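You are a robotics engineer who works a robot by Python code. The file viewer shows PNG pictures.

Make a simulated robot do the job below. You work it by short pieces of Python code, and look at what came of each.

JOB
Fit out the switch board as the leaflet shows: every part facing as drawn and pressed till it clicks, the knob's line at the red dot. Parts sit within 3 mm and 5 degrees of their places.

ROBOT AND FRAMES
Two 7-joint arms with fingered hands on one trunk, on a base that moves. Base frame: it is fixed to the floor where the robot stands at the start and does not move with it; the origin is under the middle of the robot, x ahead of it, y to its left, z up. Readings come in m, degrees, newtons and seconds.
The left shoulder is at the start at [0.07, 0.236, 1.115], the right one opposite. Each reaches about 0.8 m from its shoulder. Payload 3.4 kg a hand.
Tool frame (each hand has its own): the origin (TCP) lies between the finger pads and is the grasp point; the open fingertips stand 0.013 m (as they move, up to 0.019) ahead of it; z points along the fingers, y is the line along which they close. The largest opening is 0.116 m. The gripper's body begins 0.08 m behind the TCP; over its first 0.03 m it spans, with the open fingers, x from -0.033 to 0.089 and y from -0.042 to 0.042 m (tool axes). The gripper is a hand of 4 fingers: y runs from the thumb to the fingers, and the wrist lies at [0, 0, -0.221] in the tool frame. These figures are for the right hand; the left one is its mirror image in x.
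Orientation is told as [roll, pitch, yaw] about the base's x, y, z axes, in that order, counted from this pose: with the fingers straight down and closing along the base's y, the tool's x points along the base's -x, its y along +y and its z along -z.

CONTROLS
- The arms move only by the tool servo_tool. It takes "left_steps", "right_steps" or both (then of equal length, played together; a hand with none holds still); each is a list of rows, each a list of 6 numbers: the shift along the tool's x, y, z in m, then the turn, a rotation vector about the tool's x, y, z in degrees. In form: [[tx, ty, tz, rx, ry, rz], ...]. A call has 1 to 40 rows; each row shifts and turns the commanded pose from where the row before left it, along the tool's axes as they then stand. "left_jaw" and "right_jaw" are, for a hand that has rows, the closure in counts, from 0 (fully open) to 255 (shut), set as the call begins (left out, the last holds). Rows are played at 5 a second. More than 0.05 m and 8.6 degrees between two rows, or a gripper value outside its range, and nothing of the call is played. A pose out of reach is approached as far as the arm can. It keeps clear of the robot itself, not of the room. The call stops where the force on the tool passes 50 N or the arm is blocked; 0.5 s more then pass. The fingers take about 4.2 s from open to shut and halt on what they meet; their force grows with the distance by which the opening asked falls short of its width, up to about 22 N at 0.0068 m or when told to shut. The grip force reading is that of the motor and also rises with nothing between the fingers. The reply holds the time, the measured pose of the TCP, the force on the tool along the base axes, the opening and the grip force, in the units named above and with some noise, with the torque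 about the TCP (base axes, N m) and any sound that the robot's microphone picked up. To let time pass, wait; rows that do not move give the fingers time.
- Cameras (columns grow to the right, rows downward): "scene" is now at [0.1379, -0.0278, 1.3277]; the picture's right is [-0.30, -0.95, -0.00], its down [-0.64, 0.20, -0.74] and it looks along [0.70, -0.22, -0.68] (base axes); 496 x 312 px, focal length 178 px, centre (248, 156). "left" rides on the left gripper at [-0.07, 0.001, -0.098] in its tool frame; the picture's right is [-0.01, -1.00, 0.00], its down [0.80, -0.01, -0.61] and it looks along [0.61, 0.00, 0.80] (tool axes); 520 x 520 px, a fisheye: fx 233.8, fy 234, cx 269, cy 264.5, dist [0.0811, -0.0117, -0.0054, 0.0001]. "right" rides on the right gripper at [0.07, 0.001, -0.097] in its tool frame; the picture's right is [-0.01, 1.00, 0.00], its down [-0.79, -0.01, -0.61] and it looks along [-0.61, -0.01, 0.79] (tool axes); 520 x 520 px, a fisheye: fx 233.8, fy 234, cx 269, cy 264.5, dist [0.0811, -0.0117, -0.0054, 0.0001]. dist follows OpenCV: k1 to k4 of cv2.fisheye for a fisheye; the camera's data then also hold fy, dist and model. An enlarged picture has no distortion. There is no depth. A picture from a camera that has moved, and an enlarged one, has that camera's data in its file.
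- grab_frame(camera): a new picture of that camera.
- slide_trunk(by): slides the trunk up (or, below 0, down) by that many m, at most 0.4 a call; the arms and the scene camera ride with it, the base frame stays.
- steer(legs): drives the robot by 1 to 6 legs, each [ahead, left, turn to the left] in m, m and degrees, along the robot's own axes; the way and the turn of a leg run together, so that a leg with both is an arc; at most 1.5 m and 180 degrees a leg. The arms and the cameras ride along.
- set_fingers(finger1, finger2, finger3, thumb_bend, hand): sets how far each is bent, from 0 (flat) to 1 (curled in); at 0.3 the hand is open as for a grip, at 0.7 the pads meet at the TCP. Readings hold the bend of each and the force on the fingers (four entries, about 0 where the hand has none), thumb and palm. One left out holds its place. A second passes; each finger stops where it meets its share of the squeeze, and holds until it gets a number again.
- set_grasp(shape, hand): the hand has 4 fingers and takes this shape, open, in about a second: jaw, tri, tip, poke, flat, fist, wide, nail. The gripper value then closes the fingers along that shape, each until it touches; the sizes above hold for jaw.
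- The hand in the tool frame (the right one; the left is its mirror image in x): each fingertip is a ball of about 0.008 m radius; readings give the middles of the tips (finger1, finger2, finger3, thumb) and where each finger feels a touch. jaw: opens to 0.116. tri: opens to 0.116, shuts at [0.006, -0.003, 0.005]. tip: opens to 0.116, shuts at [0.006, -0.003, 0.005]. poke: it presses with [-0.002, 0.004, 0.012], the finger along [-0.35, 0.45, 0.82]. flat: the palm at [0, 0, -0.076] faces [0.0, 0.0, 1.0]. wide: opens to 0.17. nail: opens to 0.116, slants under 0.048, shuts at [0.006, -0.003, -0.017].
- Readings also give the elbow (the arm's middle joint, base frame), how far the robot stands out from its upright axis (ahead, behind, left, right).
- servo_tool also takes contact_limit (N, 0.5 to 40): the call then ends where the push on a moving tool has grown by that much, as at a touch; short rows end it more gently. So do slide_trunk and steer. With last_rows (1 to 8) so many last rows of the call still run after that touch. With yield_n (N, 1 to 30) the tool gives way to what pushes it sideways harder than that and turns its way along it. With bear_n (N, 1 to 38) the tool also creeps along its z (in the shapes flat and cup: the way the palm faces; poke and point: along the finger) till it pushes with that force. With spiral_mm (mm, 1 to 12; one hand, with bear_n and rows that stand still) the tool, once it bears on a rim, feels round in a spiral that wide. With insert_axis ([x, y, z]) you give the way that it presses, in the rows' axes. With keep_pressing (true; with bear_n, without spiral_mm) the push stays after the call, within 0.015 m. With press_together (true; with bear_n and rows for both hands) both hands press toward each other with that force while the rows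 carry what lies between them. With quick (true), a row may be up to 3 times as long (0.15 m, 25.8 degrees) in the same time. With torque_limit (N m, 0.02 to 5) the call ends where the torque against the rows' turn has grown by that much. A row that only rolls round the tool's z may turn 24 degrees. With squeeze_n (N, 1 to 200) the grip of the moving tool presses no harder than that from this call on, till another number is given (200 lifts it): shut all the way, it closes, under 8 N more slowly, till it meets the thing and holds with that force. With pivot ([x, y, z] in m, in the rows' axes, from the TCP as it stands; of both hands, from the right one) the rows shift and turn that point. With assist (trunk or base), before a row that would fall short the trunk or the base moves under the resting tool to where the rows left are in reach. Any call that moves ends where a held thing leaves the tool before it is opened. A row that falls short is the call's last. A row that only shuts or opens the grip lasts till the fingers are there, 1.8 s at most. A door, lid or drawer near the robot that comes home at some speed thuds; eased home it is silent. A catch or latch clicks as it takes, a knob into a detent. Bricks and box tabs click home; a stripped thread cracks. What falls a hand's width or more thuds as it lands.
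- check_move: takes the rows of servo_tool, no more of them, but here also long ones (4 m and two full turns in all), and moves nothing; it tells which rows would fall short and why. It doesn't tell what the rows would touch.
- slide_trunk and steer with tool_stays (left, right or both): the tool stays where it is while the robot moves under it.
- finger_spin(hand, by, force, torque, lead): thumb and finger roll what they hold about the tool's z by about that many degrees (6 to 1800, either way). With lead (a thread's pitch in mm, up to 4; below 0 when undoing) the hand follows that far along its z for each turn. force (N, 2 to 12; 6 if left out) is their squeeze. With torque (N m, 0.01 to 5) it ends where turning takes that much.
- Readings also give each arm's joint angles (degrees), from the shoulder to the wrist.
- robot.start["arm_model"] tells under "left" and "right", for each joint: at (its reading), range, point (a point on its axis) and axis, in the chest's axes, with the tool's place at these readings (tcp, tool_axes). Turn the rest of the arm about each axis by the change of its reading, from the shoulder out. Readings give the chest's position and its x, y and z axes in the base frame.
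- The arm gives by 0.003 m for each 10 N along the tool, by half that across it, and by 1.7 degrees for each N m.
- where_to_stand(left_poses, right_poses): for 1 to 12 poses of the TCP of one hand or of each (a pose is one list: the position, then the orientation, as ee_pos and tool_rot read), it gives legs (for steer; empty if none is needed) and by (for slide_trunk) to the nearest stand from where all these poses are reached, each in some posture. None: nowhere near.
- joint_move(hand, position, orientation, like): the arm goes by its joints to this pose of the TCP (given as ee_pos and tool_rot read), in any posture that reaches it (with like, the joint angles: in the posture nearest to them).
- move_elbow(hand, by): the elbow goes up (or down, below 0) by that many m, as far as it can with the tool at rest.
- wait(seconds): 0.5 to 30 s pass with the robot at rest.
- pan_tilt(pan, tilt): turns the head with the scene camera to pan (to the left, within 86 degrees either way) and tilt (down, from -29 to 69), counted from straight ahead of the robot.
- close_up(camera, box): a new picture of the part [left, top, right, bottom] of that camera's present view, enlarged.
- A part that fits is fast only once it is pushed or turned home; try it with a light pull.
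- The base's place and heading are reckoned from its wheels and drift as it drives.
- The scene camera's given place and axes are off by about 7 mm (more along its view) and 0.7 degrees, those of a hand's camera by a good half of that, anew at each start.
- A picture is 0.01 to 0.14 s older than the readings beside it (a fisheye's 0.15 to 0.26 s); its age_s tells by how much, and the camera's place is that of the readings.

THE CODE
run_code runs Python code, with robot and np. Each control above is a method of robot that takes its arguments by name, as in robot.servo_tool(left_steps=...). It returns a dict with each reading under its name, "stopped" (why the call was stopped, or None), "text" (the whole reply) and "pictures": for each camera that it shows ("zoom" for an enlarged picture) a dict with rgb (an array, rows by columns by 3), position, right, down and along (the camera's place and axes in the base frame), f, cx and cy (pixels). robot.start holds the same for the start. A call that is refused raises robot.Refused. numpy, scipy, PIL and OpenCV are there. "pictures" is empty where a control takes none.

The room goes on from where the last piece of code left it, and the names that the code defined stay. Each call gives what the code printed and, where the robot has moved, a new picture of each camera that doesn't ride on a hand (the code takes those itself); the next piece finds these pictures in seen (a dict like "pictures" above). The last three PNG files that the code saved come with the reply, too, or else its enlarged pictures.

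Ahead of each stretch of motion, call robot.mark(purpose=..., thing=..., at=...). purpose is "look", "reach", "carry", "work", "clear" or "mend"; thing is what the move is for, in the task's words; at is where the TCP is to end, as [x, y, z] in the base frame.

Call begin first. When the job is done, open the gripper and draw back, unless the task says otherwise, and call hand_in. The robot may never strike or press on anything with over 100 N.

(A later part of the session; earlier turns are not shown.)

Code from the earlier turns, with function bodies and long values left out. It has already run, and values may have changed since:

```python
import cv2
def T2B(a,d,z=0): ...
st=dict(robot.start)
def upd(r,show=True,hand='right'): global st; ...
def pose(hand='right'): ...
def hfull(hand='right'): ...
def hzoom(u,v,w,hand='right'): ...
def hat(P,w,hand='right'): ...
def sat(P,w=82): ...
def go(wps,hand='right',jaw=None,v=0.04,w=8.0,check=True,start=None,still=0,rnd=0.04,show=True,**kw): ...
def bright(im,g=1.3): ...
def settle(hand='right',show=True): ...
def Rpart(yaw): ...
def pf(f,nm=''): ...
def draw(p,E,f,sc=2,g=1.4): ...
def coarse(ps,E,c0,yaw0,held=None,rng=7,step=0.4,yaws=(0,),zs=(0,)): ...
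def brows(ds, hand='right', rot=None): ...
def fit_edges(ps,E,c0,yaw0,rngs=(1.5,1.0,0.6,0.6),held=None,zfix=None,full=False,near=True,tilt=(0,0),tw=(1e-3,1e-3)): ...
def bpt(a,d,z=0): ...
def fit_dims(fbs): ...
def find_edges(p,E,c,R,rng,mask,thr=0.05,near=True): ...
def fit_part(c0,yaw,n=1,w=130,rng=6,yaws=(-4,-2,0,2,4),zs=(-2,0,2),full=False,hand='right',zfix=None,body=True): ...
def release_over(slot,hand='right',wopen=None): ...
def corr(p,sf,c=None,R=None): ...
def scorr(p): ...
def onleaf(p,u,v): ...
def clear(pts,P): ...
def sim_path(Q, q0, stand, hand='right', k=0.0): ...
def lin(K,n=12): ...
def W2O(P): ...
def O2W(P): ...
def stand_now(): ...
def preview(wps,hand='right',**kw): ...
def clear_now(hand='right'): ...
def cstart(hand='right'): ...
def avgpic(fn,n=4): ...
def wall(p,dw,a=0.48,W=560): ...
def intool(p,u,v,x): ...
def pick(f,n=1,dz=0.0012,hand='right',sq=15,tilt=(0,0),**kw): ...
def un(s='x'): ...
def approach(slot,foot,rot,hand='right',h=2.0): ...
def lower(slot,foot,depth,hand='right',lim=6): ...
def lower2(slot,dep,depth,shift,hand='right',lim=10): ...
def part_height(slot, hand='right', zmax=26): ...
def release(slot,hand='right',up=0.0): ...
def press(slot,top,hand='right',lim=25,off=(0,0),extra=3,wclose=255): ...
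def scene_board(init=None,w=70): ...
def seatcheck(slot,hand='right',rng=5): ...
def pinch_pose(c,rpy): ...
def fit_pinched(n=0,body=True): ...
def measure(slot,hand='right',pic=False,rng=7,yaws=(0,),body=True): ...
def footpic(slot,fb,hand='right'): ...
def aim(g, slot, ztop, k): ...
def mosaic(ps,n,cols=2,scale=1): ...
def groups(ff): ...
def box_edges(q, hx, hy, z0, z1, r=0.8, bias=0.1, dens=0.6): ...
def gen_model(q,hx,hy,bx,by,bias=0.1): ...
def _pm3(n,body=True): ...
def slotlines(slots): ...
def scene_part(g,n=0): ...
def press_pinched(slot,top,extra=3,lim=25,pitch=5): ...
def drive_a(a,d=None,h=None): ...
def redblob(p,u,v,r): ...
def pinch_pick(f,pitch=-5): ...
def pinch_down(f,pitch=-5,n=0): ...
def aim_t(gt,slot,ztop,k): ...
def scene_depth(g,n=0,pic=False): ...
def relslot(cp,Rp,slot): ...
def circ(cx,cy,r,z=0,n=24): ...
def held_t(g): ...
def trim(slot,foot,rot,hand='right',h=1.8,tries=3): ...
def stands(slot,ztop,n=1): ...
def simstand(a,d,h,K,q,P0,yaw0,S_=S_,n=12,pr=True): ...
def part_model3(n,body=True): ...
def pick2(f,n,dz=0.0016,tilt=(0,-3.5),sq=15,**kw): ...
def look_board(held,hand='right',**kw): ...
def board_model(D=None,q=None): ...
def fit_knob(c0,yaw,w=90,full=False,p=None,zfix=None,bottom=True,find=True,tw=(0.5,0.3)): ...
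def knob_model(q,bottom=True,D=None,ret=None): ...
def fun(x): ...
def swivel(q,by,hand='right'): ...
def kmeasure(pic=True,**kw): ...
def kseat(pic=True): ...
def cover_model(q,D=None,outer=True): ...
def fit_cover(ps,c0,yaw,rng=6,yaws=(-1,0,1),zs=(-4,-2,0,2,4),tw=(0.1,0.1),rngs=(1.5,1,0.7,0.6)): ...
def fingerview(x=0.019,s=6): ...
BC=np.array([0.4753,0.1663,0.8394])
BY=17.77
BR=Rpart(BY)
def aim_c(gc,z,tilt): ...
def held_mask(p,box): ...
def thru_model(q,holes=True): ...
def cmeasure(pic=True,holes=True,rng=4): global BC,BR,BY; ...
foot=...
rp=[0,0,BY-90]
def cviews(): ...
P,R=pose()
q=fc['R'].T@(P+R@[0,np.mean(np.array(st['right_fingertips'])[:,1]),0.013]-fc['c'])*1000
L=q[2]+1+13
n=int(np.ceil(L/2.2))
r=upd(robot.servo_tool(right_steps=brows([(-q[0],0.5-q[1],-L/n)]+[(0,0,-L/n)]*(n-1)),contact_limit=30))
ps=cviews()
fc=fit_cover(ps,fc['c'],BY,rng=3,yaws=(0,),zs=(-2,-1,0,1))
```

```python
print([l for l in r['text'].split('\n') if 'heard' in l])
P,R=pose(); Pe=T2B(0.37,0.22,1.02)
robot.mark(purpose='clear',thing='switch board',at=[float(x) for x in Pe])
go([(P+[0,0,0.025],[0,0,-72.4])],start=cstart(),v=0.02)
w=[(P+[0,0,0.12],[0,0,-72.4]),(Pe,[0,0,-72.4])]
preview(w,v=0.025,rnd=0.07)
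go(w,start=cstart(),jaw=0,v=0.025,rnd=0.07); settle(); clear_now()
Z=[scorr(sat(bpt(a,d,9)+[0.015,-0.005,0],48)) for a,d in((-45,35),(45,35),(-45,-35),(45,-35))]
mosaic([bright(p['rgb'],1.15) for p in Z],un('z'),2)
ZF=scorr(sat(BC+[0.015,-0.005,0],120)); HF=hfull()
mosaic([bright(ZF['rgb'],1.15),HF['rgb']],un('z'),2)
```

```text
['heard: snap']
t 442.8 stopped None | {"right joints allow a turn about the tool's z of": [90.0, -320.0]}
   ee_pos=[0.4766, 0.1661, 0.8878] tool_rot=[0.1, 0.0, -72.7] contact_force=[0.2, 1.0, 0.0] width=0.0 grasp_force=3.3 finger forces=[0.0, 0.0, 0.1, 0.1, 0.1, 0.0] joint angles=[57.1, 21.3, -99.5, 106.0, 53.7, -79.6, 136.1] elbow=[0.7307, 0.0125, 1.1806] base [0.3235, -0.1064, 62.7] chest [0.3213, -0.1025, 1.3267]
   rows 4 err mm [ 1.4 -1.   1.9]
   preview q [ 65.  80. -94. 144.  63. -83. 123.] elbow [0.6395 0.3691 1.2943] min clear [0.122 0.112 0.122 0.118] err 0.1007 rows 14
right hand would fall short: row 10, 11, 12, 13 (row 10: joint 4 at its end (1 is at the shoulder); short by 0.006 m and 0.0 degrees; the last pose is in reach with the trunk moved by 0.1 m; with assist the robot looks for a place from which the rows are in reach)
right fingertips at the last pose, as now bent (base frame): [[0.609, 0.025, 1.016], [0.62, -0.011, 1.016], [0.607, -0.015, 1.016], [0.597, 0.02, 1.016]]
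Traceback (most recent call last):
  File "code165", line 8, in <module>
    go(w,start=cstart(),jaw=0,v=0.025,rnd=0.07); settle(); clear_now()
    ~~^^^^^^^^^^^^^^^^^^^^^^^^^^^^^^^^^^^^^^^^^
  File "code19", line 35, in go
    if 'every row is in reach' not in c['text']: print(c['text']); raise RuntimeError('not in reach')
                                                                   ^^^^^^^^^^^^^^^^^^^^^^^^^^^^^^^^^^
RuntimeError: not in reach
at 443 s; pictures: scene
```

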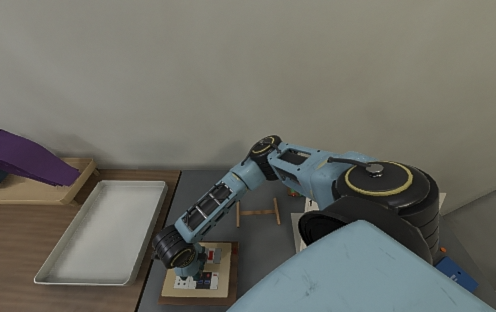

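```python
P,R=pose(); Pe=T2B(0.33,0.37,1.04)
robot.mark(purpose='clear',thing='switch board',at=[float(x) for x in Pe])
w=[(P+[0,0,0.10],[0,0,-72.4]),(Pe,[0,0,-72.4])]
preview(w,v=0.025,rnd=0.07)
go(w,start=cstart(),jaw=0,v=0.025,rnd=0.07); settle(); clear_now()
Z=[scorr(sat(bpt(a,d,9)+[0.015,-0.005,0],56)) for a,d in((-45,35),(45,35),(-45,-40),(45,-40))]
mosaic([cv2.resize(bright(p['rgb'],1.15),None,fx=1.7,fy=1.7,interpolation=cv2.INTER_CUBIC) for p in Z],un('z'),2)
ZF=scorr(sat(BC+[0.015,-0.005,0],120)); HF=hfull()
mosaic([bright(ZF['rgb'],1.15),HF['rgb']],un('z'),2)
```

```text
preview q [ 71.  79. -84. 129.  80. -83.  95.] elbow [0.6318 0.3744 1.3045] min clear [0.122 0.112 0.122 0.145] err 0.0 rows 17
t 446.7 stopped None | {"right joints allow a turn about the tool's z of": [70.0, -260.0]}
   ee_pos=[0.7404, 0.0874, 1.0401] tool_rot=[-0.1, 0.0, -72.5] contact_force=[-0.6, 0.3, 0.2] width=0.1701 grasp_force=0.0 finger forces=[0.1, 0.0, 0.0, 0.0, 0.1, 0.0] joint angles=[69.0, 78.7, -81.3, 128.9, 79.3, -83.2, 95.7] elbow=[0.8316, -0.2025, 1.3025] base [0.3235, -0.1064, 62.7] chest [0.3233, -0.1027, 1.3279]
   rows 17 err mm [-0.1  1.7  0.1]
   settled t 447.2 [0.7404, 0.0872, 1.04] [0.0, 0.0, -72.5] moved [ 0.  -0.2 -0.1] F [0.03, -0.15, 0.08] w 0.1701 {}
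   elbow [0.6319 0.3765 1.3035] clear [0.199 0.19  0.19  0.147] tcp [0.3285 0.3703 1.04  ]
at 447 s; pictures: scene, z_104.png, z_105.png
```

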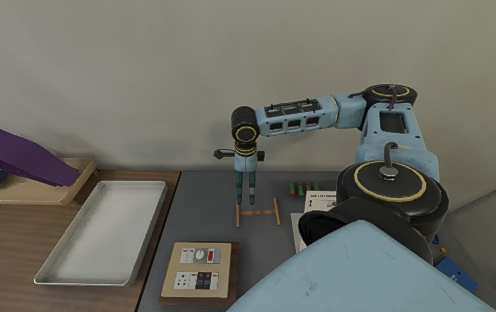

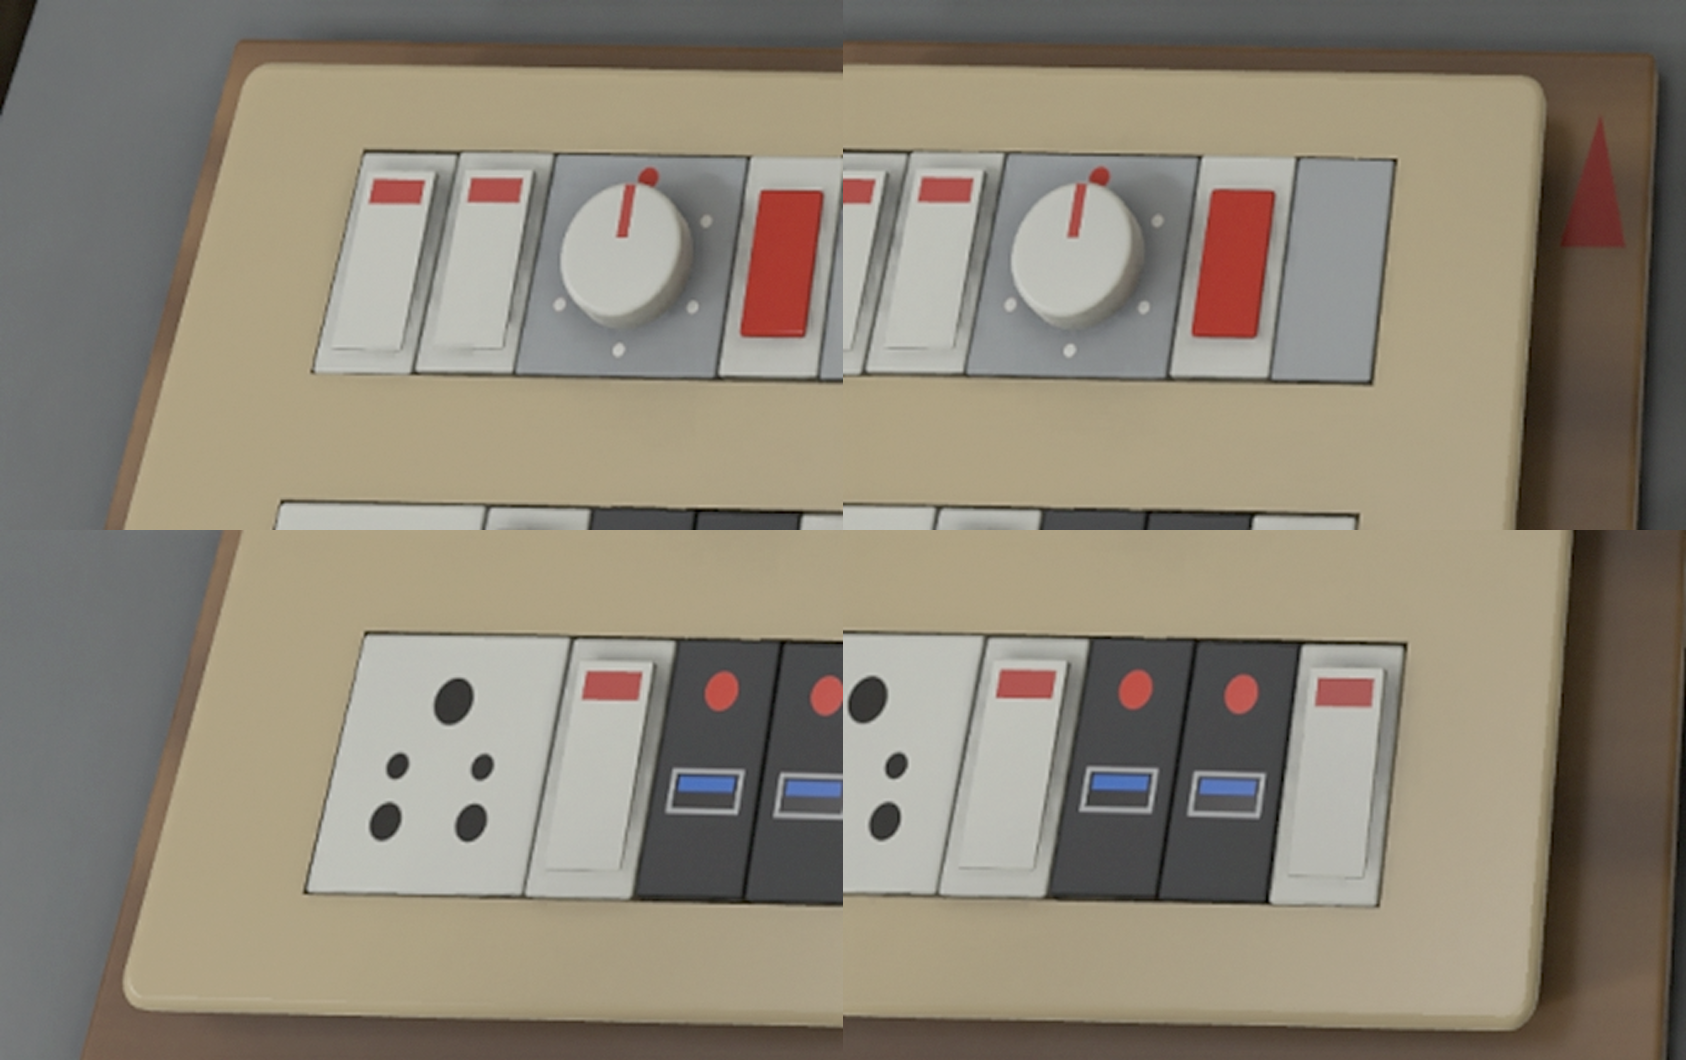

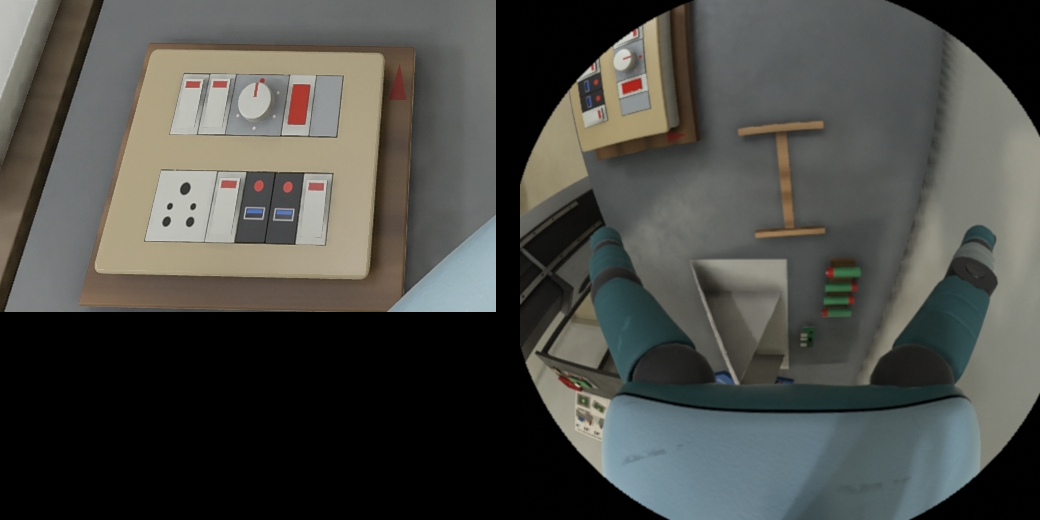

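```python
E=cover_model(Rpart(BY).T@(np.array(Z[0]['position'])-bpt(0,0,9))*1000); E=E[E[:,2]>-1]
c,y=coarse(Z,E,bpt(0,0,9),BY,rng=8,step=0.5,zs=(-3,0,3)); fz=fit_edges(Z,E,c,y,full=True,tw=(0.5,0.5)); pf(fz,'cover')
kz=fit_knob(fz['c']+fz['R']@[0,0.035,0.015],fz['yaw'],p=Z[0],find=False,zfix=fz['c'][2]+0.015)
print('knob vs cover: mm',fz['R'].T@(kz['c']-fz['c'])*1000,'deg',kz['yaw']-fz['yaw'])
mosaic([bright(hat(bpt(40,70,0),100)['rgb'],1.2),bright(hat(bpt(-40,70,0),90)['rgb'],1.2)],un('e'))
```

```text
cover c [0.4751 0.164  0.8477] yaw 17.43 tilt [ 0.89 -0.61] n 393 inl 332 med 0.096
knob c [0.5089 0.1744 0.8627] yaw 18.06 tilt [0. 0.] n 112 inl 108 med 0.088
   in tool [ 152.77 -194.62  177.3 ]
knob vs cover: mm [ 0.3651 35.5362 14.4452] deg 0.6250381095884876
at 447 s; pictures: e_106.png
```

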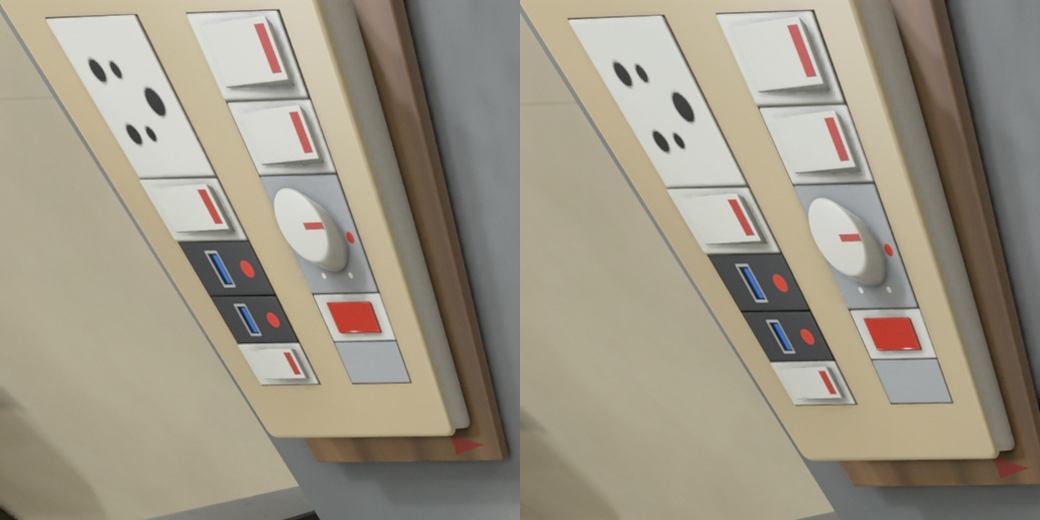

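Request:
hand_in()

```text
Handed in.
```

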